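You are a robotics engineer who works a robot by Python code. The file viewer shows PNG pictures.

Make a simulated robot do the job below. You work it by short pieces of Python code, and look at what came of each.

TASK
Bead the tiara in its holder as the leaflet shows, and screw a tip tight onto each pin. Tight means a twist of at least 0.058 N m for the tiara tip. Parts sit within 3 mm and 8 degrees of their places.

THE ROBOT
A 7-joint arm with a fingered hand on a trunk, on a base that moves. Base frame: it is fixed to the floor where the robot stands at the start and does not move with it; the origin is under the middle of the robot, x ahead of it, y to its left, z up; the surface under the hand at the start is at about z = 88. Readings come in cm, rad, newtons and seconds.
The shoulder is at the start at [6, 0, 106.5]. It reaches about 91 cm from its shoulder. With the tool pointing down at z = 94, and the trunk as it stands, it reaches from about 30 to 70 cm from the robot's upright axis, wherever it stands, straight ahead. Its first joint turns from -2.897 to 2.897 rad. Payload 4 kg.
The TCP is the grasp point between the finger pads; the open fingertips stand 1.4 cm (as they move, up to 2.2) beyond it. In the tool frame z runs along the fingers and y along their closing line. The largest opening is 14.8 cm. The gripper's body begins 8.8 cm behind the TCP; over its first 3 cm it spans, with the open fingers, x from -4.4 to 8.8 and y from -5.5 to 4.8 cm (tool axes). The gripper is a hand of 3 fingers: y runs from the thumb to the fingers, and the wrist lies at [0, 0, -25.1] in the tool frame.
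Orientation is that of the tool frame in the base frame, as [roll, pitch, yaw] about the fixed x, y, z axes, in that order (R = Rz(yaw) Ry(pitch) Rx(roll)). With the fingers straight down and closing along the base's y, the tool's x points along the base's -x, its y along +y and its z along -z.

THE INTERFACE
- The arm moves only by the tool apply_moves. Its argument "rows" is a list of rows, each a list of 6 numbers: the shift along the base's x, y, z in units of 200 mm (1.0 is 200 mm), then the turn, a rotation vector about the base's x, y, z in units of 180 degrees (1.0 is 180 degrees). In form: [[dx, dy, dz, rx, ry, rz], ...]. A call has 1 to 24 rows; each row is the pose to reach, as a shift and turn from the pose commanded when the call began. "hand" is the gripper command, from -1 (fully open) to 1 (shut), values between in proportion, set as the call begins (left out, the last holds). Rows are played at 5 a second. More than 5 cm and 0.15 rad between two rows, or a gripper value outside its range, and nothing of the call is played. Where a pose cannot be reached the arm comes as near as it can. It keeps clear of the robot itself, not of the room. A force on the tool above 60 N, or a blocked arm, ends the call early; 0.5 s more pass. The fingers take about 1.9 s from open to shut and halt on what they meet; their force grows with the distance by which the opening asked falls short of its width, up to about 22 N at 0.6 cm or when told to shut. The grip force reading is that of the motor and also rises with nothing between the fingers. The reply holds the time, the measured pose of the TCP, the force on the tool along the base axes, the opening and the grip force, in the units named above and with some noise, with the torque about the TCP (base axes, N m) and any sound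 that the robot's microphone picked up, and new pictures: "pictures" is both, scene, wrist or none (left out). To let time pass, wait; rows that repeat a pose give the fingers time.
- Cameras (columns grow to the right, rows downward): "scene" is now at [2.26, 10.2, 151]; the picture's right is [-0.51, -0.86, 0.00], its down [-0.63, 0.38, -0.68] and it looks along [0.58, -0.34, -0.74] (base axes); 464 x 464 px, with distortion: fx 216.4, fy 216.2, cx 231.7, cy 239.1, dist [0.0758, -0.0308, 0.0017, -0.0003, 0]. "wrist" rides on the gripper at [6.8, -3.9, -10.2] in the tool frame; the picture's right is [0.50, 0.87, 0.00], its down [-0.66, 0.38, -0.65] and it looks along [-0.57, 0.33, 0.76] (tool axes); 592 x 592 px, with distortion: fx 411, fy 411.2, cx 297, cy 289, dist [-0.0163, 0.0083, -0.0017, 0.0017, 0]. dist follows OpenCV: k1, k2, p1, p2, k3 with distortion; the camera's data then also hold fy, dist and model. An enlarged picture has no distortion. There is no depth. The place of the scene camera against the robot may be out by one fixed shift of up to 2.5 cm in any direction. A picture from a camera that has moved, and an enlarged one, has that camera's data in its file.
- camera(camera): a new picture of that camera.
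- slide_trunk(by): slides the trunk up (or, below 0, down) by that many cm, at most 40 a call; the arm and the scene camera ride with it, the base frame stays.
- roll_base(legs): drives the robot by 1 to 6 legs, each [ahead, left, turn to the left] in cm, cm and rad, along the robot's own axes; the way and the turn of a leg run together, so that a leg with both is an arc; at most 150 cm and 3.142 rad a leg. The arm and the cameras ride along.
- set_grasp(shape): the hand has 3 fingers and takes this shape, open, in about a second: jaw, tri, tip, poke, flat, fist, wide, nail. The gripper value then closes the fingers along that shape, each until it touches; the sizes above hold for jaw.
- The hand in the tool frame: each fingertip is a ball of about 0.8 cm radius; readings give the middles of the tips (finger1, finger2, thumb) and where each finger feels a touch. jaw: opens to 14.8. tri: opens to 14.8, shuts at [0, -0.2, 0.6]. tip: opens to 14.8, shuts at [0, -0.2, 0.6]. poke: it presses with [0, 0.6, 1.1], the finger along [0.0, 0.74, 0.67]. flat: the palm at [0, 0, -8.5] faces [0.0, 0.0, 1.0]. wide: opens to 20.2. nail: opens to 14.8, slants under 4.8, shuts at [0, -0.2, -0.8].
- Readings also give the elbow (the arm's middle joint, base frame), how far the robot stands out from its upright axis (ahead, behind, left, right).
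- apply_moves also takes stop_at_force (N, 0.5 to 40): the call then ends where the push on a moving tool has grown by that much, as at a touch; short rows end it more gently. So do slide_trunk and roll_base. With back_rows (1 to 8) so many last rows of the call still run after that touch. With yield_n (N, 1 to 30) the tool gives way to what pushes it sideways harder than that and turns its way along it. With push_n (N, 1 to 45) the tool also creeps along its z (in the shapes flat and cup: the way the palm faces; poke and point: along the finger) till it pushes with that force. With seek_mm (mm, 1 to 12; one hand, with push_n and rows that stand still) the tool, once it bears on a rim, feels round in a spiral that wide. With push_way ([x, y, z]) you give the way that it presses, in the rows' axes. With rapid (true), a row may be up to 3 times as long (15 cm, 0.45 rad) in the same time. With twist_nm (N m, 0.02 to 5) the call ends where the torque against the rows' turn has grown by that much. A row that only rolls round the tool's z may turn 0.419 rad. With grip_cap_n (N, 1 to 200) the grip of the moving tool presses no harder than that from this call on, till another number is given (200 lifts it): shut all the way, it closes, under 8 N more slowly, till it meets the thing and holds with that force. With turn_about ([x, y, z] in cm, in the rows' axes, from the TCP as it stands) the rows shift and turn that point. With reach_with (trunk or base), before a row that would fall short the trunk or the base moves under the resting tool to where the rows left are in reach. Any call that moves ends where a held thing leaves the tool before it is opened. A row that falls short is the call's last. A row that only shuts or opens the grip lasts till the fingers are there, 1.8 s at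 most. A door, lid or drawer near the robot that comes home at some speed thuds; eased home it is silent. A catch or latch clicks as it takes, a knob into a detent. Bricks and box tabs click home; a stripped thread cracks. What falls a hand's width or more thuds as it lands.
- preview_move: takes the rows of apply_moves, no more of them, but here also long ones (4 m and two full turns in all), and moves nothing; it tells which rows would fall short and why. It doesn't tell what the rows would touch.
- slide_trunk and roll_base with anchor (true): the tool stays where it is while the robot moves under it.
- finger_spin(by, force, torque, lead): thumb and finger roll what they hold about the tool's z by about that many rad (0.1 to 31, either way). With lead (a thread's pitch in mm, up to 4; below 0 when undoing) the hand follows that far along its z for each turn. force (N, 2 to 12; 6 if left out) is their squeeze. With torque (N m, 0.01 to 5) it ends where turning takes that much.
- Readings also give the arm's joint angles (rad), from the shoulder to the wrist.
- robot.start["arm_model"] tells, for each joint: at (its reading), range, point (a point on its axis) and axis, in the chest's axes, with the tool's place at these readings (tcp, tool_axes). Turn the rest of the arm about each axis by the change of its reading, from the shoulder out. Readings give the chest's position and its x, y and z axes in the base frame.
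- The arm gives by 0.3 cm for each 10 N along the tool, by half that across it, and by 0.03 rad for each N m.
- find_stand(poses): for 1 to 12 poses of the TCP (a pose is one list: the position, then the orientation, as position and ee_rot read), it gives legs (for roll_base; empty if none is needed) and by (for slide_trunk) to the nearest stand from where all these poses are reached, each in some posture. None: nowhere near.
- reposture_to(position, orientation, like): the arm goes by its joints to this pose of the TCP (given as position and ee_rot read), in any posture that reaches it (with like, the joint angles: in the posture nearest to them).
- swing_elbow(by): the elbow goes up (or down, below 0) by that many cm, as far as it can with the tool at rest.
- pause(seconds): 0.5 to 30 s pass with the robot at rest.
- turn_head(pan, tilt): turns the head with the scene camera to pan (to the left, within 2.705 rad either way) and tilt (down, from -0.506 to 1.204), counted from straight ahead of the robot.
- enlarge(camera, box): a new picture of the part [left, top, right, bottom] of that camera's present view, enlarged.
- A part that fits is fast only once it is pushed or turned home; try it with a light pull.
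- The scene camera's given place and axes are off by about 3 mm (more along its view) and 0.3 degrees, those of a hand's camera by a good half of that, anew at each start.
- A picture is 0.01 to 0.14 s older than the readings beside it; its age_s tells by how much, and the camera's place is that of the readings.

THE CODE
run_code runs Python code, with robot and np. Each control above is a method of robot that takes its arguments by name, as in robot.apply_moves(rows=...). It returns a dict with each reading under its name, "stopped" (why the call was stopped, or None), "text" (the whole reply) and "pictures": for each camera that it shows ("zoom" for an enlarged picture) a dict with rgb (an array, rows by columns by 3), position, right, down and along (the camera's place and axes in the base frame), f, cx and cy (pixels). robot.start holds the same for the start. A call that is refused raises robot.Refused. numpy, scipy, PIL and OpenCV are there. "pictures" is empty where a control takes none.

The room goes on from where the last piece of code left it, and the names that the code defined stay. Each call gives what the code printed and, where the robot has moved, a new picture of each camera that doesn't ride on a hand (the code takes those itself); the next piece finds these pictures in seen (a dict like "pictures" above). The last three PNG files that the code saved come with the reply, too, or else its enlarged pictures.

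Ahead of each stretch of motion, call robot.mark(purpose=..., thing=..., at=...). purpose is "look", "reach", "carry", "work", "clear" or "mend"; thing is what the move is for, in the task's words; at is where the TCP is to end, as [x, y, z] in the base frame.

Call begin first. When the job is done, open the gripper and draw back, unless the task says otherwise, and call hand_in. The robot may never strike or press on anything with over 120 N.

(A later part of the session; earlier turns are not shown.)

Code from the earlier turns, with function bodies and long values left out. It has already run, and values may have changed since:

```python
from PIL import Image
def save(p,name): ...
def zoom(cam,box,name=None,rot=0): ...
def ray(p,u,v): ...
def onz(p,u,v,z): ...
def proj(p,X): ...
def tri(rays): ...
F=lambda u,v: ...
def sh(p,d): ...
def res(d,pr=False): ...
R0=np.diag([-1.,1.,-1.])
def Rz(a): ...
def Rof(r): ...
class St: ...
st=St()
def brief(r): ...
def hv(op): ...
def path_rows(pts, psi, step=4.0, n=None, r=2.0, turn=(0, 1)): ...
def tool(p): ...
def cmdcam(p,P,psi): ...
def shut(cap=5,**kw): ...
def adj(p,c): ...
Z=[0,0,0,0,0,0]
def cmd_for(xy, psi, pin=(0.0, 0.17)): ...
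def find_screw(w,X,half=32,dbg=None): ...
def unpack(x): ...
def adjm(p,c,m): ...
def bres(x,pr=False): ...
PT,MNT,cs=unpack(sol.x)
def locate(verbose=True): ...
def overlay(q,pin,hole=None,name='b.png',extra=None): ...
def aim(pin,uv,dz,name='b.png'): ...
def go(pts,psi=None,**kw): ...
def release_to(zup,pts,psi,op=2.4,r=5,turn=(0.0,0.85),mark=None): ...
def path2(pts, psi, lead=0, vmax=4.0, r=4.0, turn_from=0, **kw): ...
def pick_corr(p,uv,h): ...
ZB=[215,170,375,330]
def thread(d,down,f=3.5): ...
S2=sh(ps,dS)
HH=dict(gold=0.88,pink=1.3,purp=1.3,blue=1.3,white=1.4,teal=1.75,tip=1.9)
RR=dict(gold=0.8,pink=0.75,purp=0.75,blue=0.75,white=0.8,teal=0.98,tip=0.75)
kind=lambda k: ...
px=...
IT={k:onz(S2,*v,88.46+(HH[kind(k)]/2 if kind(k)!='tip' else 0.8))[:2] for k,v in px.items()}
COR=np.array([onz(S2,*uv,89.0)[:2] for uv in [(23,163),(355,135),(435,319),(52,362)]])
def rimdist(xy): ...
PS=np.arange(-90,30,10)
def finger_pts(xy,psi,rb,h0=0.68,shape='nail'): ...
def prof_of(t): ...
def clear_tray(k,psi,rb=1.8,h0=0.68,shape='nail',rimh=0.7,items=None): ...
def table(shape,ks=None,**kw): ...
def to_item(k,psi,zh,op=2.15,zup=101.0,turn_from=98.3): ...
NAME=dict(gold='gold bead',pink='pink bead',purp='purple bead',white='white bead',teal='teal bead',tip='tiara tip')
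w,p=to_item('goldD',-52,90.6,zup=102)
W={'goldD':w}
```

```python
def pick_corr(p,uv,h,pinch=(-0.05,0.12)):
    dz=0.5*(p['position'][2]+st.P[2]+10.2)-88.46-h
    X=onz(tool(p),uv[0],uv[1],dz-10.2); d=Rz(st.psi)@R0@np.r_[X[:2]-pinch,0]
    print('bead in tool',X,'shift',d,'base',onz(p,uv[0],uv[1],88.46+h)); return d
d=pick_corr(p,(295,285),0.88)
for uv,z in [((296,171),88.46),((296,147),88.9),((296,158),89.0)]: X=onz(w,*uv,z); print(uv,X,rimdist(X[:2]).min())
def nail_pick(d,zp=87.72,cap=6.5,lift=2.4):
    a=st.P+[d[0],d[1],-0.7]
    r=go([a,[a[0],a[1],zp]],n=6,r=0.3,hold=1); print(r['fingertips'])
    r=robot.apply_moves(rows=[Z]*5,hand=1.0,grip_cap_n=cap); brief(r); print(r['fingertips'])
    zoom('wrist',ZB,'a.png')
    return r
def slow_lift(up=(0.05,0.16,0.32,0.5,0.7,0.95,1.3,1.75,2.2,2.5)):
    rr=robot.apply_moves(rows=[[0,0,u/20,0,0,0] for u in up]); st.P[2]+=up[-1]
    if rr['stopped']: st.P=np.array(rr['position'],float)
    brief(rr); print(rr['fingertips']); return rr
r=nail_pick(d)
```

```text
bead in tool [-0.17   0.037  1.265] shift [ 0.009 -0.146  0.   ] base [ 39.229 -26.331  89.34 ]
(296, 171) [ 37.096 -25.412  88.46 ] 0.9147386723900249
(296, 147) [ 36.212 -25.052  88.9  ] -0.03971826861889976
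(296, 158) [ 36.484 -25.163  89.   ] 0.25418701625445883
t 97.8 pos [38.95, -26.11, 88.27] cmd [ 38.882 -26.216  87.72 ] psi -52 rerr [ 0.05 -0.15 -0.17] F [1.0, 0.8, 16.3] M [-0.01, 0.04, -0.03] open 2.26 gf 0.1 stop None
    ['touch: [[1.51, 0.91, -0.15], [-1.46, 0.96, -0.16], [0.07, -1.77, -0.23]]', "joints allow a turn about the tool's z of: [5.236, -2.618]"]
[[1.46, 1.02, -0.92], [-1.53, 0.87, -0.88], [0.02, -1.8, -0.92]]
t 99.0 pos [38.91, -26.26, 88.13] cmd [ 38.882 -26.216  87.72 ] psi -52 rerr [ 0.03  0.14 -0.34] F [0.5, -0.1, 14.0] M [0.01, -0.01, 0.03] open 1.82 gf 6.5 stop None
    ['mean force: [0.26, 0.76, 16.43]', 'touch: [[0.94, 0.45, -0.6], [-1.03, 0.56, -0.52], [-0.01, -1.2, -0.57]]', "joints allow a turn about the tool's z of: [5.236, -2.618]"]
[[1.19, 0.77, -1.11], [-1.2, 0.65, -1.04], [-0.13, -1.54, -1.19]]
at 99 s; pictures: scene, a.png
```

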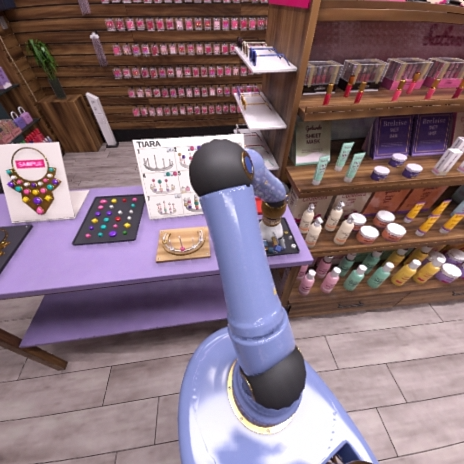

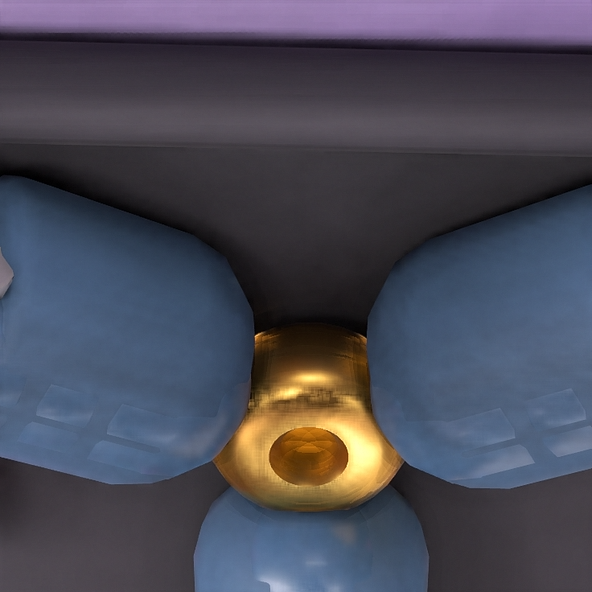

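```python
prim=zoom('wrist',ZB)
print(tri([ray(prim,296,149),ray(W['goldD'],296,171)]), [ (z,onz(prim,296,149,z),onz(W['goldD'],296,171,z)) for z in (88.5,89,89.3)])
robot.mark(purpose='carry',thing='gold bead',at=[53.9,-7.1,91.1])
r=slow_lift()
p=zoom('wrist',ZB,'b.png')
```

```text
(array([ 37.22 , -25.534,  88.106]), [np.float64(0.06597356177779765), np.float64(0.06597356177778492)]) [(88.5, array([ 36.983, -25.507,  88.5  ]), array([ 37.079, -25.405,  88.5  ])), (89, array([ 36.719, -25.396,  89.   ]), array([ 36.864, -25.318,  89.   ])), (89.3, array([ 36.56, -25.33,  89.3 ]), array([ 36.736, -25.265,  89.3  ]))]
t 101.3 pos [38.8, -26.1, 90.33] cmd [ 38.882 -26.216  90.22 ] psi -52 rerr [ 0.25  0.15 -0.12] F [-1.3, 0.0, 0.9] M [0.0, 0.01, -0.02] open 1.33 gf 6.1 stop None
    ['touch: [[0.59, 0.29, -0.39], [-0.71, 0.35, -0.53], [0.08, -0.93, -0.42]]', "joints allow a turn about the tool's z of: [5.236, -2.618]"]
[[1.25, 0.73, -0.84], [-1.26, 0.65, -0.96], [0.01, -1.42, -0.92]]
at 101 s; pictures: scene, b.png
```

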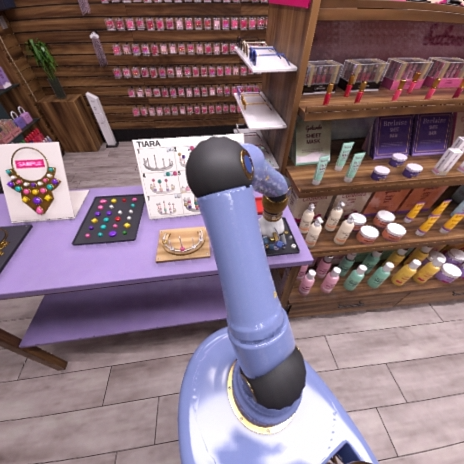

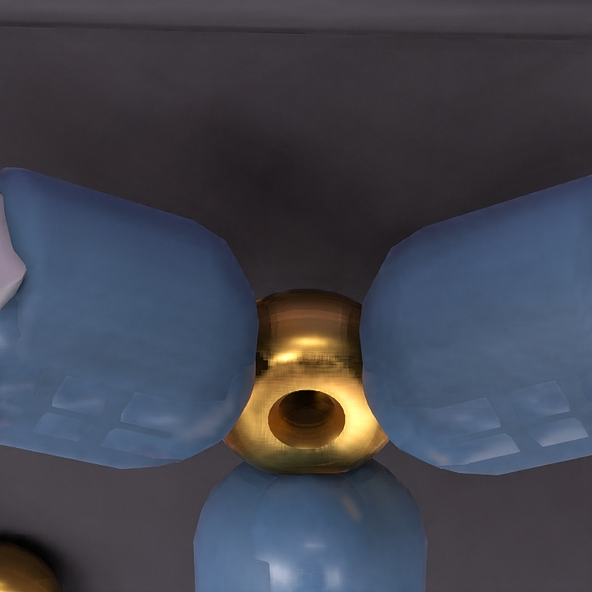

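```python
def to_pin(pin,psi,zh,zt,uv,dz,bias=(0.12,0)):
    X=onz(tool(p),uv[0],uv[1],dz-10.2)
    c=cmd_for(PT['t%d'%pin][:2],psi,pin=X[:2])+bias
    r=path2([[st.P[0],st.P[1],zt-0.5],[c[0],c[1],zt+0.5],[c[0],c[1],zh]],psi,r=3.0,turn_from=st.P[2]+1.0)
    return aim(pin,uv,dz)
d,q=to_pin(5,-72,94.65,97.5,(306,419),9.5)
```

```text
t 104.3 pos [53.81, -6.95, 94.67] cmd [53.877 -7.045 94.65 ] psi -72 rerr [ 0.08  0.12 -0.23] F [-0.2, -0.4, -0.6] M [0.02, 0.04, -0.04] open 1.33 gf 6.9 stop None
    ['touch: [[0.73, 0.32, -0.35], [-0.74, 0.38, -0.45], [0.1, -0.9, -0.33]]', "joints allow a turn about the tool's z of: [4.189, -3.316]"]
screws ['sFR'] corr [-0.033  0.15  -0.046] [ 0.015  0.003 -0.001] res [ 0.1 -0.1]
cam [ 47.977  -1.69  104.894] hole [53.866 -7.065 95.394] to pin top [ 0.072 -0.077 -1.534]
at 104 s; pictures: scene, a.png, b.png
```

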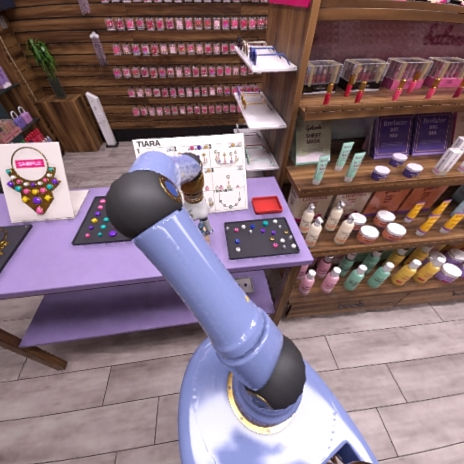

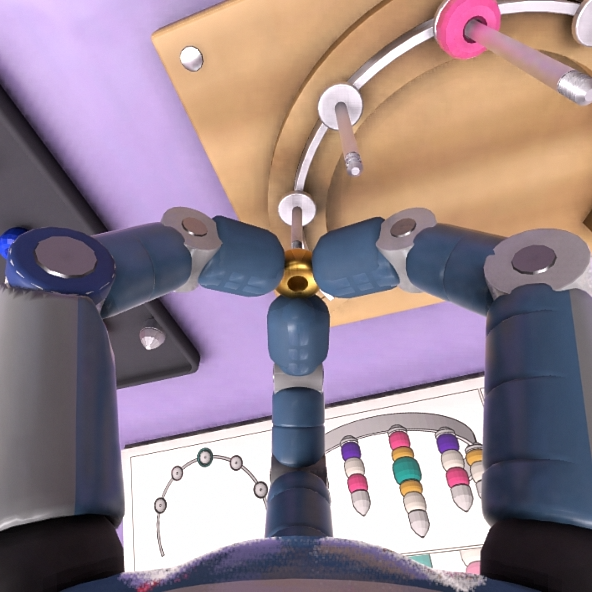

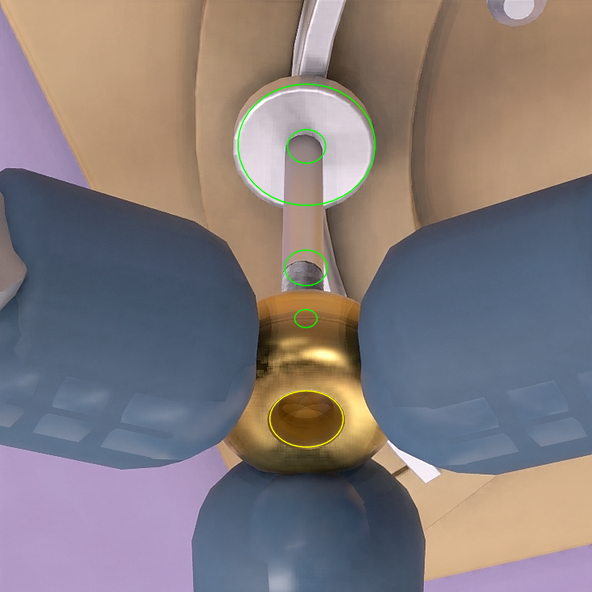

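```python
r=thread([0.085,-0.11],3.5)
d,q=aim(5,(306,419),9.5)
```

```text
t 106.6 pos [53.94, -7.0, 91.07] cmd [53.962 -7.155 91.15 ] psi -72 rerr [ 0.08  0.12 -0.23] F [-0.2, 0.2, -0.2] M [0.03, -0.02, 0.04] open 1.34 gf 6.5 stop None
    ['touch: [[0.76, 0.29, -0.41], [-0.71, 0.29, -0.34], [0.05, -0.97, -0.36]]', "joints allow a turn about the tool's z of: [4.189, -3.316]"]
screws ['sFR'] corr [-0.053  0.018 -0.006] [ 0.001  0.004 -0.001] res [-0. -0.]
cam [ 48.077  -1.762 101.264] hole [53.981 -7.132 91.764] to pin top [-0.044 -0.01   2.096]
at 107 s; pictures: scene, a.png, b.png
```

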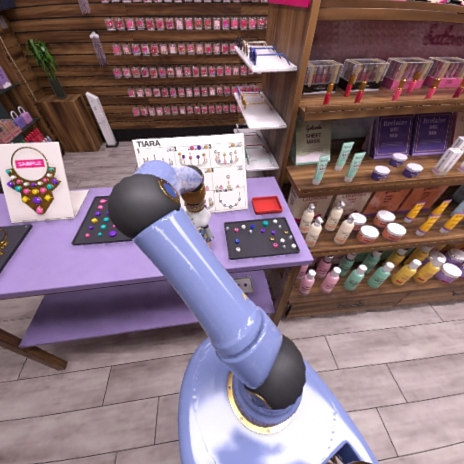

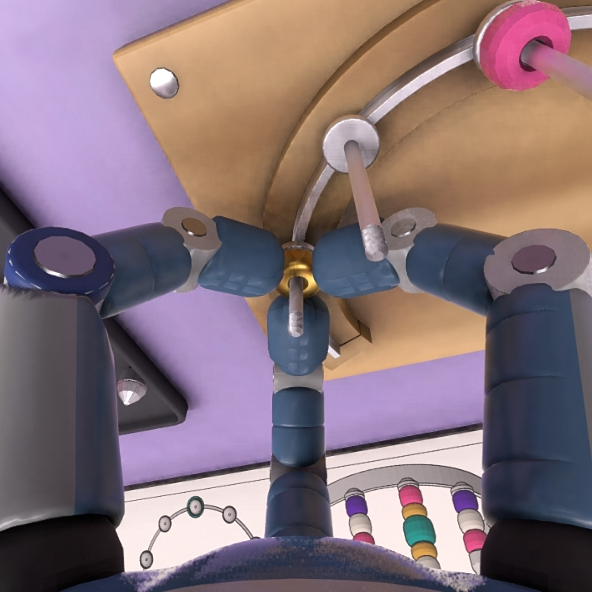

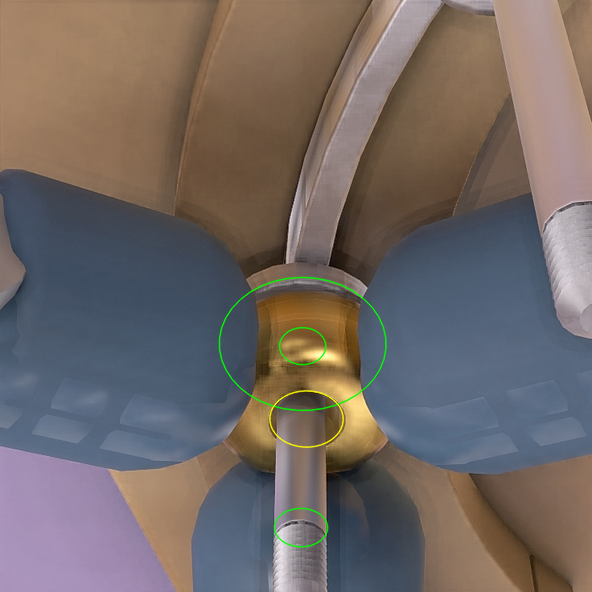

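```python
del IT['goldD']
w,p=to_item('purpB',-60,90.9,zup=98.0,turn_from=96.5)
W['purpB']=w
```

```text
t 110.8 pos [43.76, -33.36, 90.73] cmd [ 43.869 -33.406  90.9  ] psi -60 rerr [ 0.08  0.21 -0.54] F [-0.3, 0.6, 0.2] M [-0.01, 0.02, 0.0] open 2.05 gf 0.1 stop None
    ["joints allow a turn about the tool's z of: [5.061, -2.443]"]
at 111 s; pictures: scene, a.png, b.png
```

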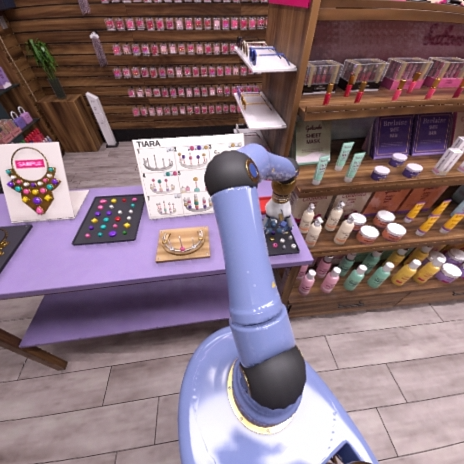

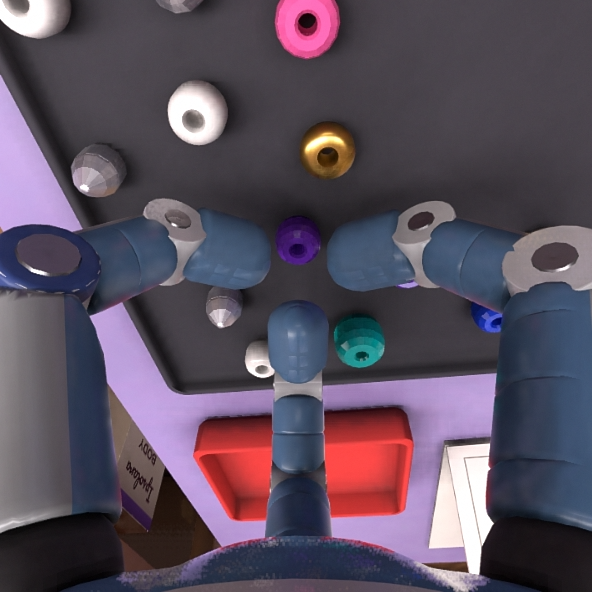

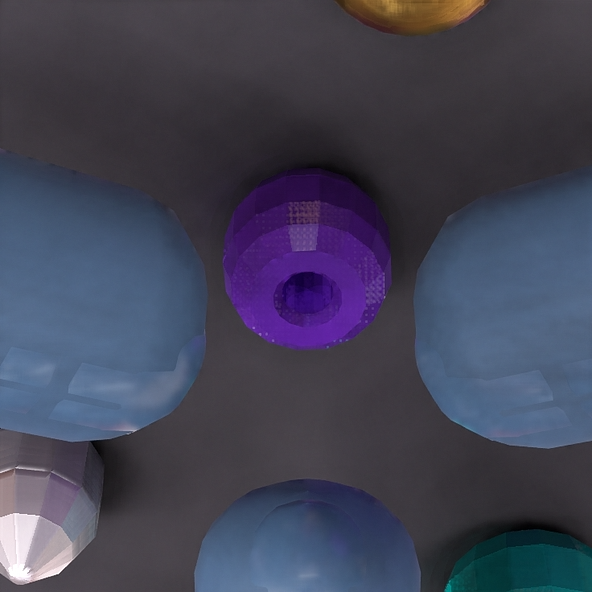

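```python
d=pick_corr(p,(307,299),1.3,pinch=(-0.06,0.1))
def bead_pick(d,zp,cap=4,lift=(0.06,0.25,0.65,1.3,2.0,2.4)):
    a=st.P+[d[0],d[1],-0.7]
    r=go([a,[a[0],a[1],zp]],n=5,r=0.3); print(r['fingertips'])
    r=robot.apply_moves(rows=[Z]*4,hand=1.0,grip_cap_n=cap); brief(r); print(r['fingertips'])
    zoom('wrist',ZB,'a.png')
    if r['grasp_force']<0.6*cap or r['opening']<1.0: print('weak grip'); return r
    r=slow_lift(lift); return r
r=bead_pick(d,88.25)
p=zoom('wrist',ZB,'b.png')
```

```text
bead in tool [-0.171  0.164  1.135] shift [ 0.111 -0.064  0.   ] base [ 44.037 -33.622  89.76 ]
t 112.2 pos [43.96, -33.54, 88.37] cmd [ 43.98 -33.47  88.25] psi -60 rerr [ 0.    0.11 -0.54] F [-0.8, -1.0, 3.6] M [-0.01, -0.01, -0.01] open 2.06 gf 0.1 stop None
    ['touch: [[1.46, 0.91, 0.05], [-1.44, 0.94, -0.02], [0.03, -1.83, -0.04]]', "joints allow a turn about the tool's z of: [5.061, -2.443]"]
[[1.57, 0.9, -0.89], [-1.63, 0.91, -0.77], [0.03, -1.87, -0.92]]
t 113.2 pos [43.85, -33.45, 88.27] cmd [ 43.98 -33.47  88.25] psi -60 rerr [ 0.    0.11 -0.54] F [0.5, 0.1, 2.4] M [0.0, 0.03, -0.03] open 1.38 gf 4.1 stop None
    ['mean force: [0.27, -0.17, 3.0]', 'touch: [[0.78, 0.46, -0.8], [-0.76, 0.43, -0.82], [-0.03, -0.93, -0.61]]', "joints allow a turn about the tool's z of: [5.061, -2.443]"]
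[[1.26, 0.73, -0.91], [-1.09, 0.73, -0.96], [-0.02, -1.46, -0.84]]
t 114.8 pos [43.78, -33.4, 90.5] cmd [ 43.98 -33.47  90.65] psi -60 rerr [ 0.    0.11 -0.54] F [0.5, 0.5, -0.1] M [-0.01, -0.02, 0.02] open 1.34 gf 4.3 stop None
    ['touch: [[0.73, 0.43, -0.93], [-0.72, 0.36, -0.85], [-0.01, -0.79, -0.8]]', "joints allow a turn about the tool's z of: [5.061, -2.443]"]
[[1.26, 0.73, -0.91], [-1.09, 0.73, -0.96], [-0.03, -1.41, -0.79]]
at 115 s; pictures: scene, a.png, b.png
```

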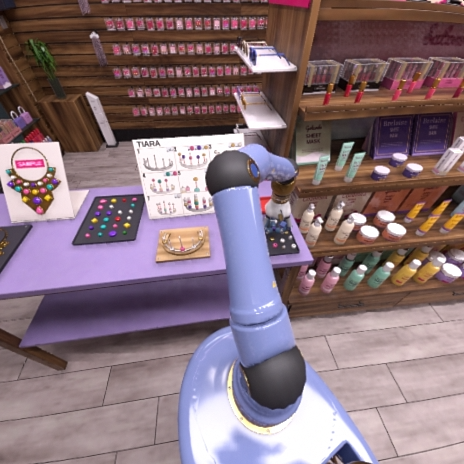

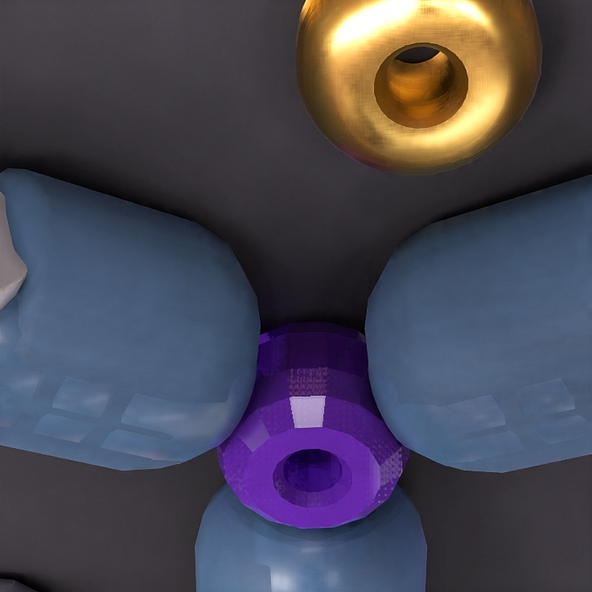

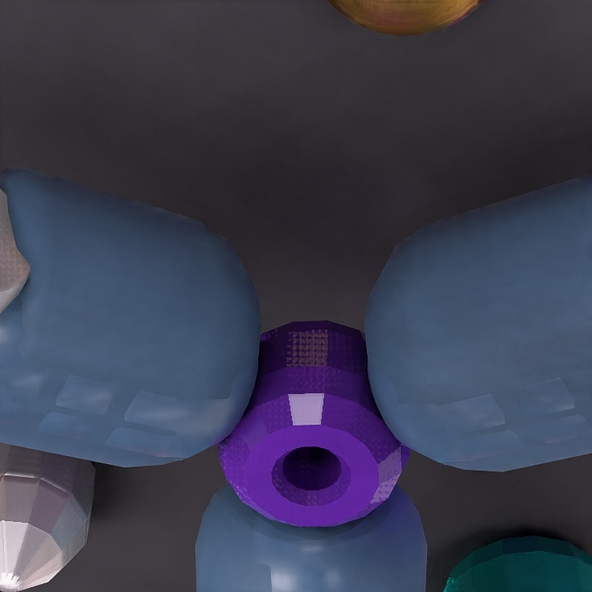

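```python
print(onz(tool(p),306,419,-0.7),onz(tool(p),311,476,-1.25),onz(tool(p),311,476,-1.35))
del IT['purpB']
robot.mark(purpose='carry',thing='purple bead',at=[55.2,3.6,91.1])
d,q=to_pin(2,-80,96.35,100.5,(311,476),8.9)
```

```text
[-0.082  0.1   -0.7  ] [-0.175  0.199 -1.25 ] [-0.097  0.153 -1.35 ]
t 119.2 pos [54.88, 3.89, 96.2] cmd [55.088  3.771 96.35 ] psi -80 rerr [ 0.46  0.05 -0.08] F [0.4, 0.0, -0.1] M [0.03, 0.02, -0.02] open 1.3 gf 4.7 stop None
    ['touch: [[0.67, 0.41, -0.78], [-0.63, 0.38, -0.93], [0.01, -0.74, -0.78]]', "joints allow a turn about the tool's z of: [3.84, -2.793]"]
screws ['sBR', 'sFL'] corr [ 0.041  0.18  -0.022] [ 0.006 -0.007  0.068] res [ 0.6  0.3 -0.2 -0.2]
cam [ 49.971   9.87  106.588] hole [55.152  3.808 97.688] to pin top [ 0.073 -0.191 -2.112]
at 119 s; pictures: scene, a.png, b.png
```

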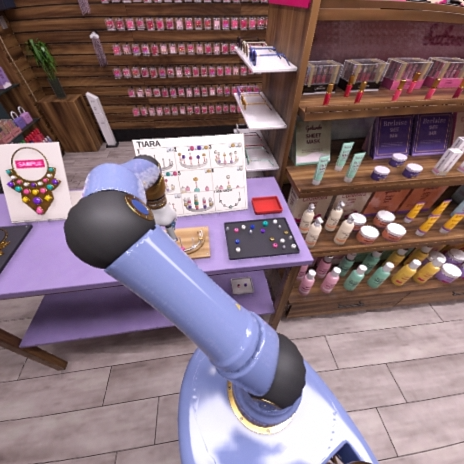

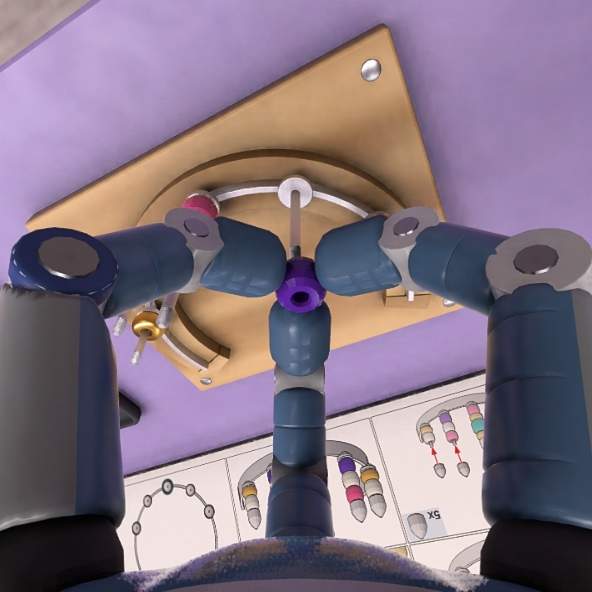

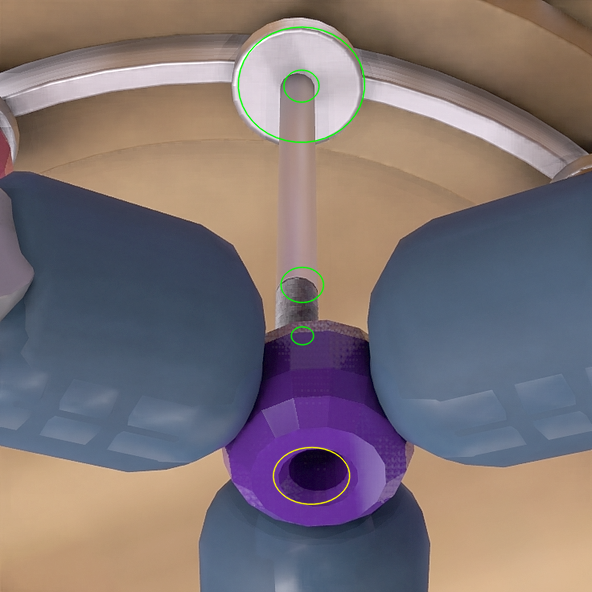

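```python
def delta(q,pin,uv,dz,dpx=(0,0)):
    T=PT['t%d'%pin]; u,v=proj(q,T); T2=onz(q,u+dpx[0],v+dpx[1],T[2])
    h=onz(q,uv[0],uv[1],q['position'][2]-dz); print('delta',T2-h); return T2-h
d=delta(q,2,(318,474),8.9,(-5,1))
r=go(st.P+[d[0],d[1],-0.45],n=3)
d,q=aim(2,(318,474),8.9)
```

```text
delta [ 0.016 -0.278 -2.112]
t 120.1 pos [55.01, 3.62, 95.84] cmd [55.104  3.493 95.9  ] psi -80 rerr [ 0.46  0.05 -0.08] F [-0.5, 0.2, 0.3] M [0.01, 0.01, 0.03] open 1.3 gf 3.8 stop None
    ['touch: [[0.62, 0.44, -0.76], [-0.69, 0.34, -0.76], [-0.02, -0.67, -0.82]]', "joints allow a turn about the tool's z of: [3.84, -2.793]"]
screws ['sBR', 'sFL'] corr [0.087 0.14  0.012] [ 0.013 -0.009  0.009] res [ 0.   0.   0.1 -0. ]
cam [ 50.017   9.58  106.132] hole [55.231  3.566 97.232] to pin top [-0.006  0.052 -1.656]
at 120 s; pictures: scene, a.png, b.png
```

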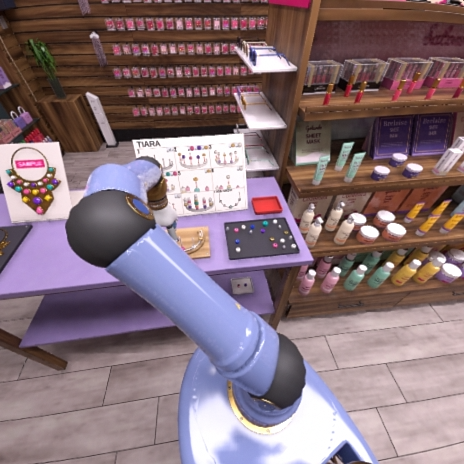

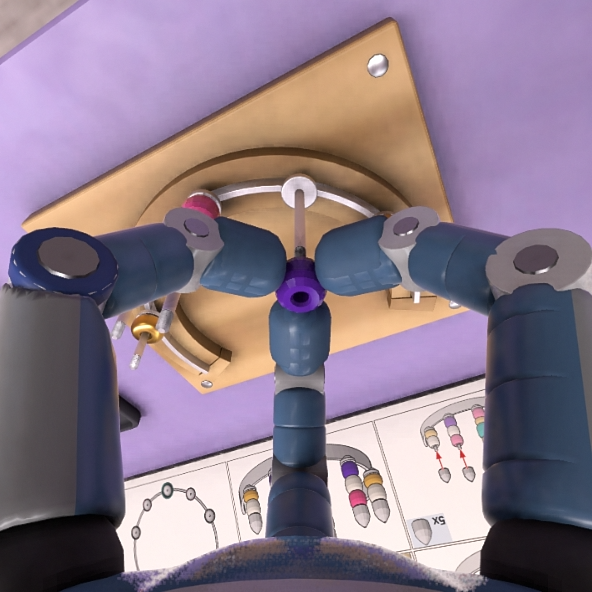

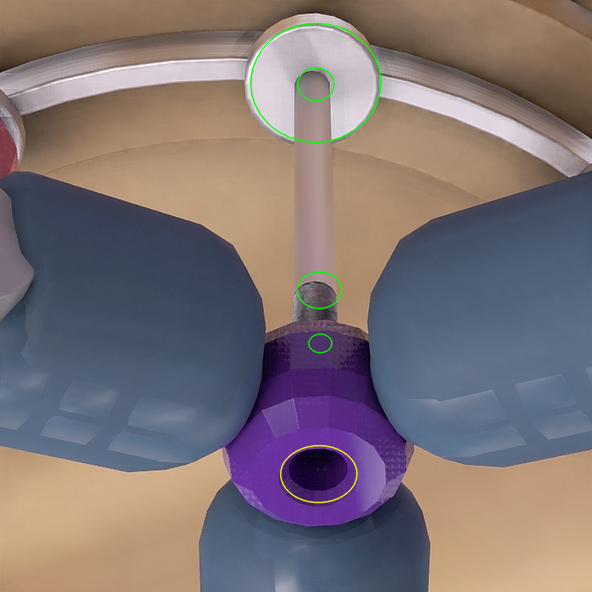

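```python
r=thread([-0.02,0.02],4.95)
d,q=aim(2,(318,474),8.9)
```

```text
t 122.8 pos [54.97, 3.74, 90.82] cmd [55.084  3.513 90.95 ] psi -80 rerr [ 0.28  0.08 -0.53] F [0.1, -0.3, 0.1] M [0.01, -0.04, 0.0] open 1.29 gf 4.1 stop None
    ['touch: [[0.69, 0.39, -0.81], [-0.76, 0.42, -0.92], [-0.04, -0.74, -0.86]]', "joints allow a turn about the tool's z of: [3.84, -3.665]"]
screws ['sFL'] corr [-0.06   0.324 -0.048] [0.022 0.005 0.008] res [ 0.1 -0.1]
cam [ 50.02    9.664 101.142] hole [55.159  3.577 92.242] to pin top [0.065 0.041 3.334]
at 123 s; pictures: scene, a.png, b.png
```

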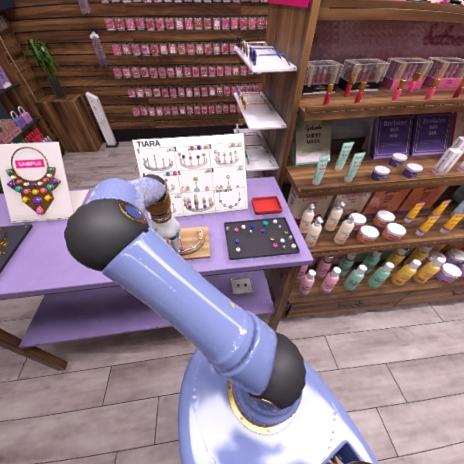

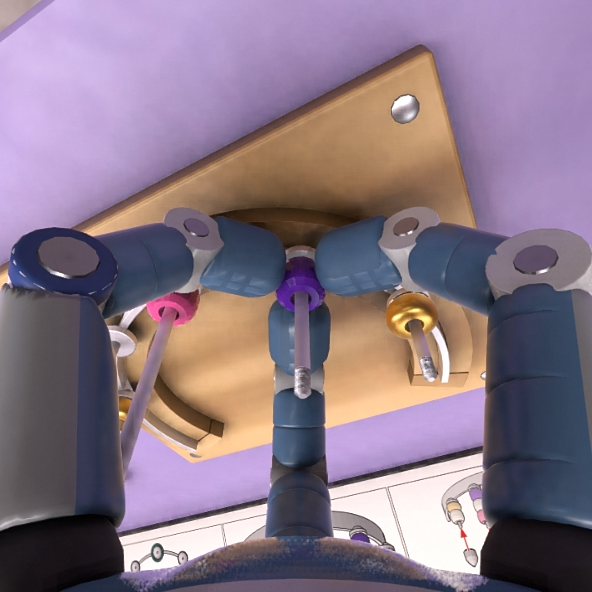

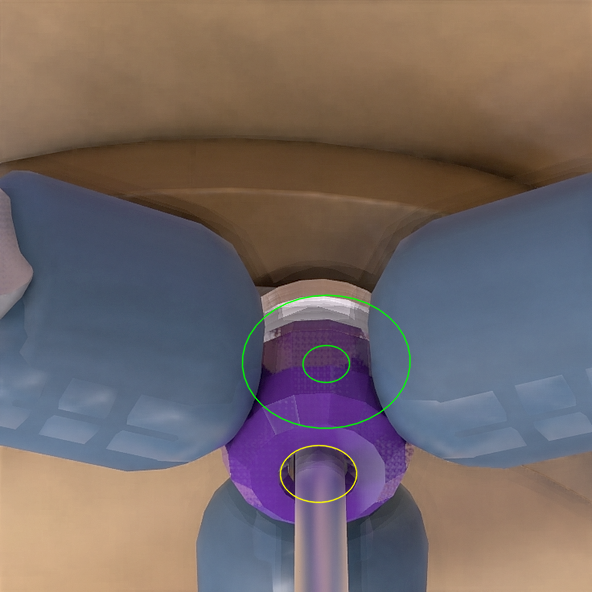

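```python
def best_psi(k,shape='nail',lo=-90,hi=25,**kw):
    c=[(clear_tray(k,s,shape=shape,**kw)[0],s) for s in range(lo,hi+1,2)]; return max(c)
print(best_psi('purpA')); table('nail',['purpA'])
psi=best_psi('purpA',lo=-40,hi=10)[1]
w,p=to_item('purpA',psi,90.9,zup=102.0,turn_from=98.5)
W['purpA']=w
```

```text
(np.float64(1.136335799254229), -36)
nail      -90   -80   -70   -60   -50   -40   -30   -20   -10     0    10    20
purpA   -0.85 -0.85 -0.85 -0.27  0.36  0.93  0.76  0.16 -0.34 -0.51 -0.19 -0.29 teal
t 127.9 pos [46.67, -30.3, 90.89] cmd [ 46.767 -30.493  90.9  ] psi -36 rerr [ 0.24  0.18 -0.65] F [0.6, 0.8, 0.1] M [-0.03, -0.03, 0.03] open 2.12 gf 0.2 stop None
    ["joints allow a turn about the tool's z of: [5.411, -2.094]"]
at 128 s; pictures: scene, a.png, b.png
```

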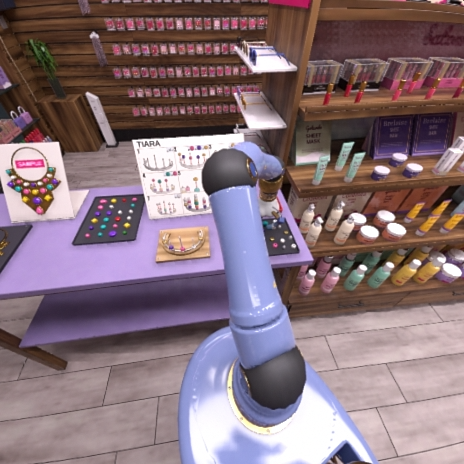

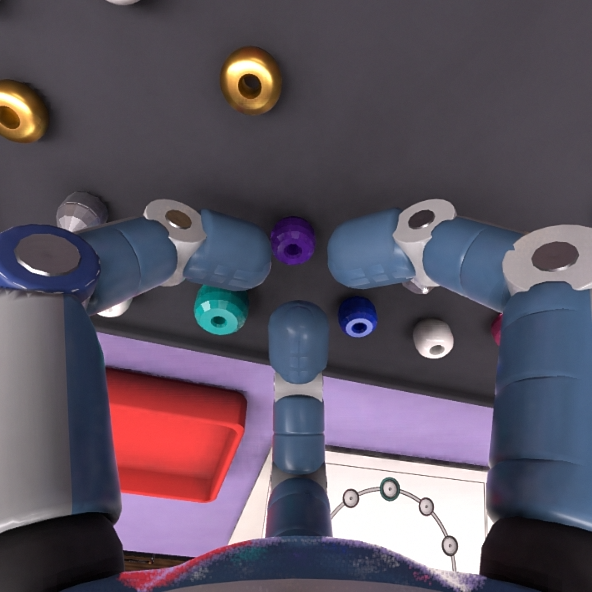

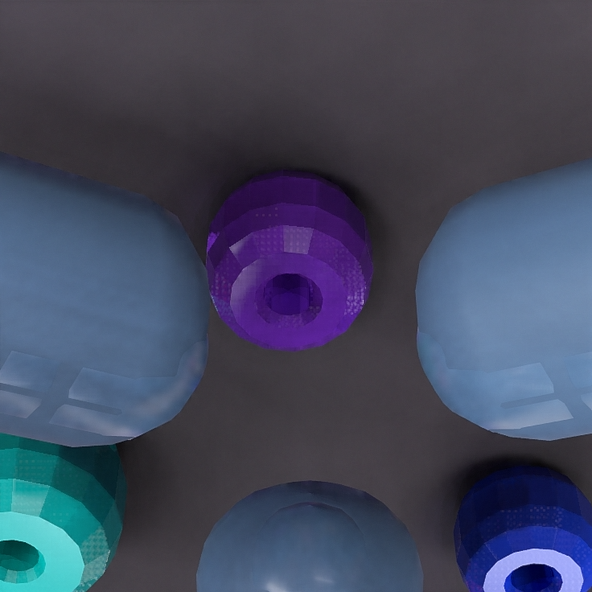

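```python
d=pick_corr(p,(289,300),1.3,pinch=(-0.06,0.1))
r=bead_pick(d,88.25)
p=zoom('wrist',ZB,'b.png')
```

```text
bead in tool [-0.269  0.031  1.145] shift [ 0.129 -0.179  0.   ] base [ 46.834 -30.633  89.76 ]
t 129.1 pos [46.85, -30.63, 88.33] cmd [ 46.896 -30.671  88.25 ] psi -36 rerr [ 0.3   0.06 -0.65] F [-1.7, -0.2, 4.3] M [0.0, 0.0, 0.02] open 2.14 gf 0.0 stop None
    ['touch: [[1.4, 0.81, -0.1], [-1.6, 0.86, -0.12], [-0.02, -1.91, -0.03]]', "joints allow a turn about the tool's z of: [5.411, -2.094]"]
[[1.59, 0.89, -0.83], [-1.52, 0.94, -0.98], [0.05, -1.88, -0.93]]
t 130.1 pos [46.88, -30.62, 88.29] cmd [ 46.896 -30.671  88.25 ] psi -36 rerr [ 0.3   0.06 -0.65] F [0.5, 0.1, 3.1] M [-0.01, -0.02, -0.02] open 1.42 gf 3.4 stop None
    ['mean force: [0.15, 0.2, 4.59]', 'touch: [[0.84, 0.42, -0.59], [-0.84, 0.5, -0.75], [0.01, -0.97, -0.6]]', "joints allow a turn about the tool's z of: [5.411, -2.094]"]
[[1.26, 0.7, -0.91], [-1.2, 0.69, -0.93], [-0.02, -1.34, -0.9]]
t 131.7 pos [46.88, -30.51, 90.49] cmd [ 46.896 -30.671  90.65 ] psi -36 rerr [ 0.21  0.13 -0.65] F [-0.8, -0.4, 0.6] M [-0.02, 0.02, -0.01] open 1.45 gf 4.3 stop None
    ['touch: [[0.69, 0.4, -0.77], [-0.76, 0.46, -0.83], [0.05, -0.76, -0.93]]', "joints allow a turn about the tool's z of: [5.411, -2.094]"]
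[[1.26, 0.7, -0.91], [-1.2, 0.69, -0.93], [-0.02, -1.34, -0.9]]
at 132 s; pictures: scene, a.png, b.png
```

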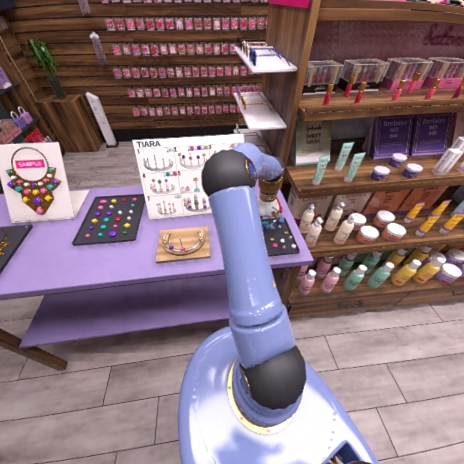

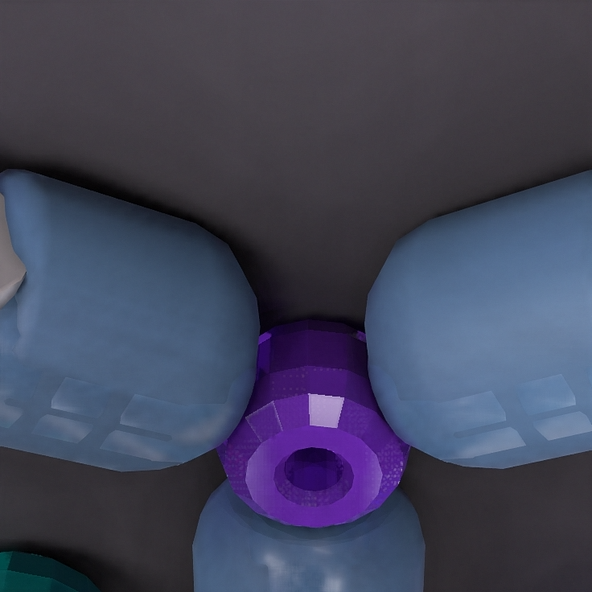

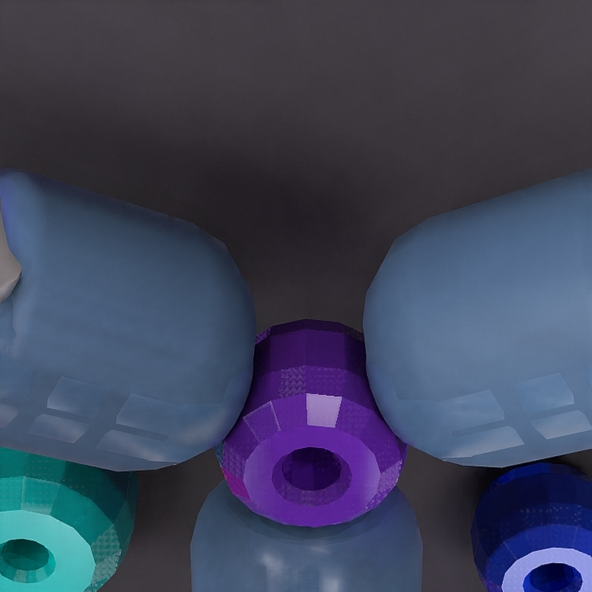

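```python
del IT['purpA']
robot.mark(purpose='carry',thing='purple bead',at=[52.1,-3.5,91.1])
d,q=to_pin(4,-25,96.3,98.5,(310,476),8.9,bias=(0.12,-0.08))
```

```text
t 134.7 pos [51.86, -3.64, 96.3] cmd [51.937 -3.64  96.3  ] psi -25 rerr [ 0.16 -0.01 -0.42] F [-0.8, 0.0, 0.3] M [0.0, 0.0, 0.0] open 1.45 gf 4.3 stop None
    ['touch: [[0.69, 0.41, -0.91], [-0.7, 0.37, -0.99], [-0.03, -0.75, -0.99]]', "joints allow a turn about the tool's z of: [5.061, -1.745]"]
screws ['sBL', 'sFR'] corr [-0.057  0.015  0.024] [ 0.008 -0.008 -0.044] res [-0.4  0.3  0.2 -0.2]
cam [ 44.013  -4.435 106.424] hole [52.068 -3.717 97.524] to pin top [ 0.008  0.201 -1.948]
at 135 s; pictures: scene, a.png, b.png
```

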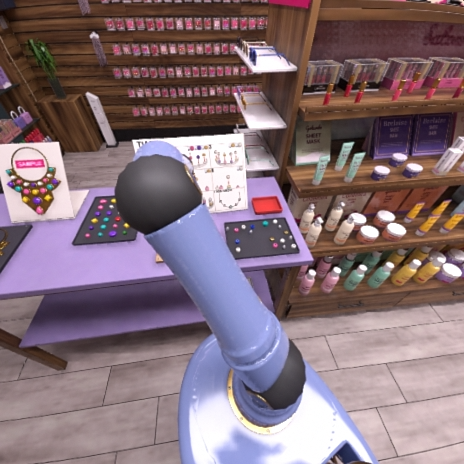

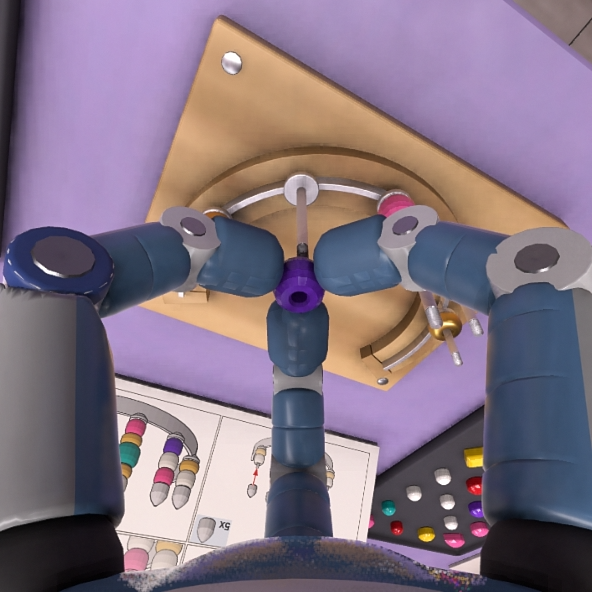

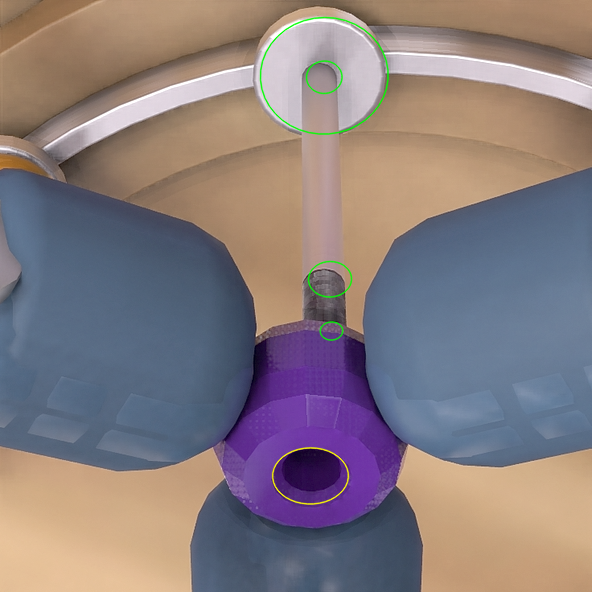

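```python
d=delta(q,4,(310,477),8.9,(-5.5,1))
r=thread(d,5.3)
d,q=aim(4,(310,477),8.9)
```

```text
delta [ 0.011  0.153 -1.948]
t 137.6 pos [51.84, -3.34, 90.86] cmd [51.948 -3.487 91.   ] psi -25 rerr [ 0.34 -0.03 -0.53] F [-0.3, 0.0, 0.7] M [0.02, -0.02, 0.0] open 1.46 gf 3.9 stop None
    ['touch: [[0.69, 0.35, -0.87], [-0.71, 0.42, -0.87], [-0.03, -0.81, -0.86]]', "joints allow a turn about the tool's z of: [5.061, -2.618]"]
screws ['sFR'] corr [-0.17  -0.084 -0.038] [-0.005  0.012 -0.004] res [-0.  -0.1]
cam [ 44.08   -4.194 101.082] hole [52.153 -3.484 92.182] to pin top [-0.077 -0.032  3.394]
at 138 s; pictures: scene, a.png, b.png
```

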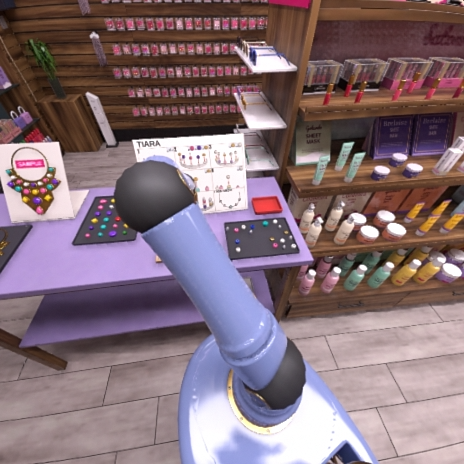

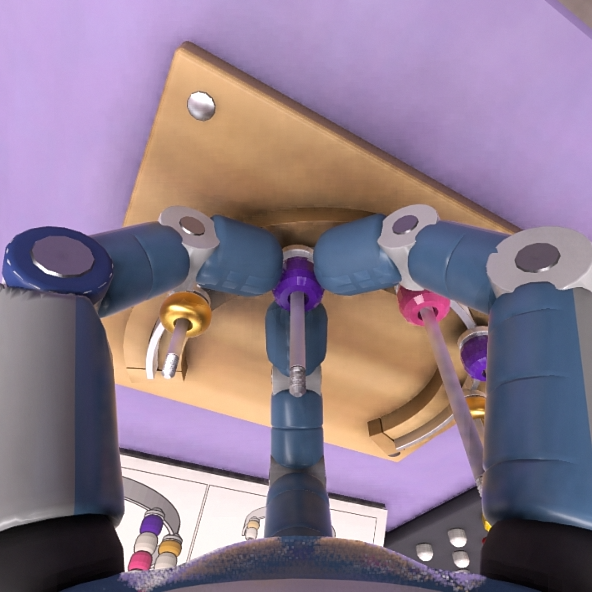

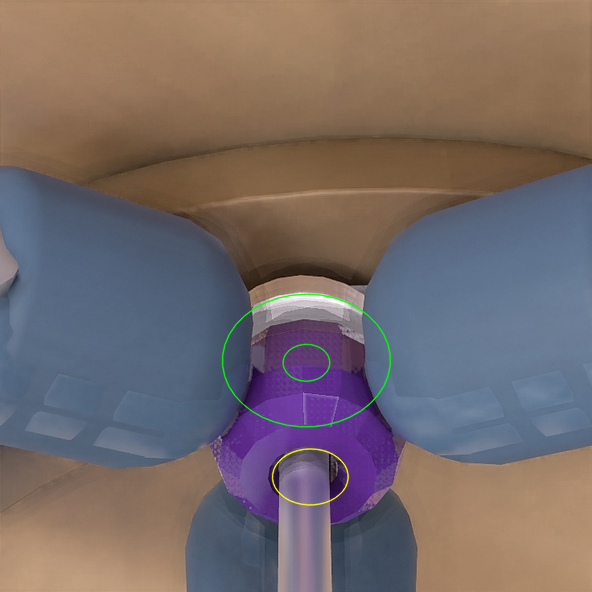

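```python
table('nail',['goldC','goldA','whiteA','whiteB','whiteC','whiteD','whiteE','pinkA','pinkC','teal'])
for k in ['goldC','whiteA','whiteB','whiteC','whiteD','whiteE']: print(k,best_psi(k),best_psi(k,'tip'))
# rim and corner items from the wrist views
w=W['purpB']
for n,uv,z in [('tipD apex',(83,188),90.36),('whiteC',(193,119),89.86),('goldC',(327,157),89.34),('pinkC',(307,22),89.76),('tipC apex',(221,324),90.36),('whiteB',(264,370),89.86),('teal',(362,356),90.2),('whiteE',(20,-5),89.86)]:
    print(n,onz(w,*uv,z))
print({k:IT[k].round(2) for k in IT})
w2=Image.fromarray(np.clip(255*(w['rgb']/255.)**0.6,0,255).astype(np.uint8)).crop((0,0,330,430)).resize((990,1290),Image.BICUBIC); w2.save('a.png')
```

```text
nail      -90   -80   -70   -60   -50   -40   -30   -20   -10     0    10    20
goldC   -0.29  0.22  0.05 -0.51 -0.82 -0.80 -0.32  0.24 -0.20 -0.69 -0.82 -0.78 whiteC
goldA   -0.82 -0.44 -0.49 -0.60 -0.68 -0.69 -0.82 -0.84 -0.77 -0.69 -0.81 -0.83 tipD
whiteA  -0.50 -0.85 -0.75 -0.82 -0.75 -0.52 -0.82 -0.79 -0.37  0.15  0.63  0.08 tipB
whiteB  -0.77 -0.85 -0.85 -0.69 -0.69 -0.69 -0.65 -0.59 -0.49 -0.31 -0.69 -0.85 rim
whiteC  -0.06 -0.29 -0.65 -0.73 -0.79 -0.43  0.07 -0.46 -0.85 -0.84 -0.76 -0.35 tipD
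whiteD  -0.24 -0.25 -0.39 -0.70 -0.65 -0.17 -0.02 -0.15 -0.23 -0.26 -0.26 -0.25 rim
whiteE  -0.71 -0.85 -0.74 -0.75 -0.75 -0.75 -0.75 -0.75 -0.75 -0.75 -0.75 -0.70 rim
pinkA   -0.78 -0.27  0.03  0.13  0.33  0.39  0.12 -0.37 -0.80 -0.83 -0.80 -0.85 tipB
pinkC   -0.11  0.00 -0.41 -0.82 -0.83 -0.82 -0.36 -0.06 -0.36 -0.80 -0.83 -0.52 rim
teal    -0.21 -0.32 -0.38 -0.42 -0.42 -0.40 -0.34 -0.61 -0.72 -0.38  0.19 -0.04 whiteB
goldC (np.float64(0.387302149135609), -76) (np.float64(0.6416334518963832), -74)
whiteA (np.float64(0.63064036508318), 10) (np.float64(0.8693917517535921), 12)
whiteB (np.float64(-0.2754889955154476), 2) (np.float64(0.14168327257039992), 4)
whiteC (np.float64(0.06948868425723831), -30) (np.float64(0.6814774342890951), -82)
whiteD (np.float64(0.05899877500814299), -36) (np.float64(0.7807272646889887), -30)
whiteE (np.float64(-0.6866666666666665), 24) (np.float64(-0.31599616913372885), -84)
tipD apex [ 38.664 -37.587  90.36 ]
whiteC [ 38.864 -33.827  89.86 ]
goldC [ 41.818 -31.322  89.34 ]
pinkC [ 38.522 -30.141  89.76 ]
tipC apex [ 45.072 -37.548  90.36 ]
whiteB [ 48.659 -38.048  89.86 ]
teal [ 49.579 -33.865  90.2  ]
whiteE [ 34.773 -35.427  89.86 ]
{'tipA': array([ 54.72, -19.  ]), 'pinkA': array([ 52.45, -21.7 ]), 'whiteA': array([ 52.45, -25.06]), 'blueA': array([ 50.83, -28.3 ]), 'teal': array([ 49.45, -33.71]), 'whiteB': array([ 48.53, -37.99]), 'tipB': array([ 48.49, -25.91]), 'tipC': array([ 44.89, -37.4 ]), 'goldA': array([ 41.53, -37.95]), 'tipD': array([ 38.36, -37.44]), 'blueB': array([ 47.06, -18.8 ]), 'goldC': array([ 41.55, -31.02]), 'whiteC': array([ 38.7 , -33.71]), 'whiteD': array([ 43.42, -16.95]), 'pinkC': array([ 38.26, -29.88]), 'tipE': array([ 35.75, -31.94]), 'whiteE': array([ 34.5 , -35.43])}
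at 138 s; pictures: a.png
```

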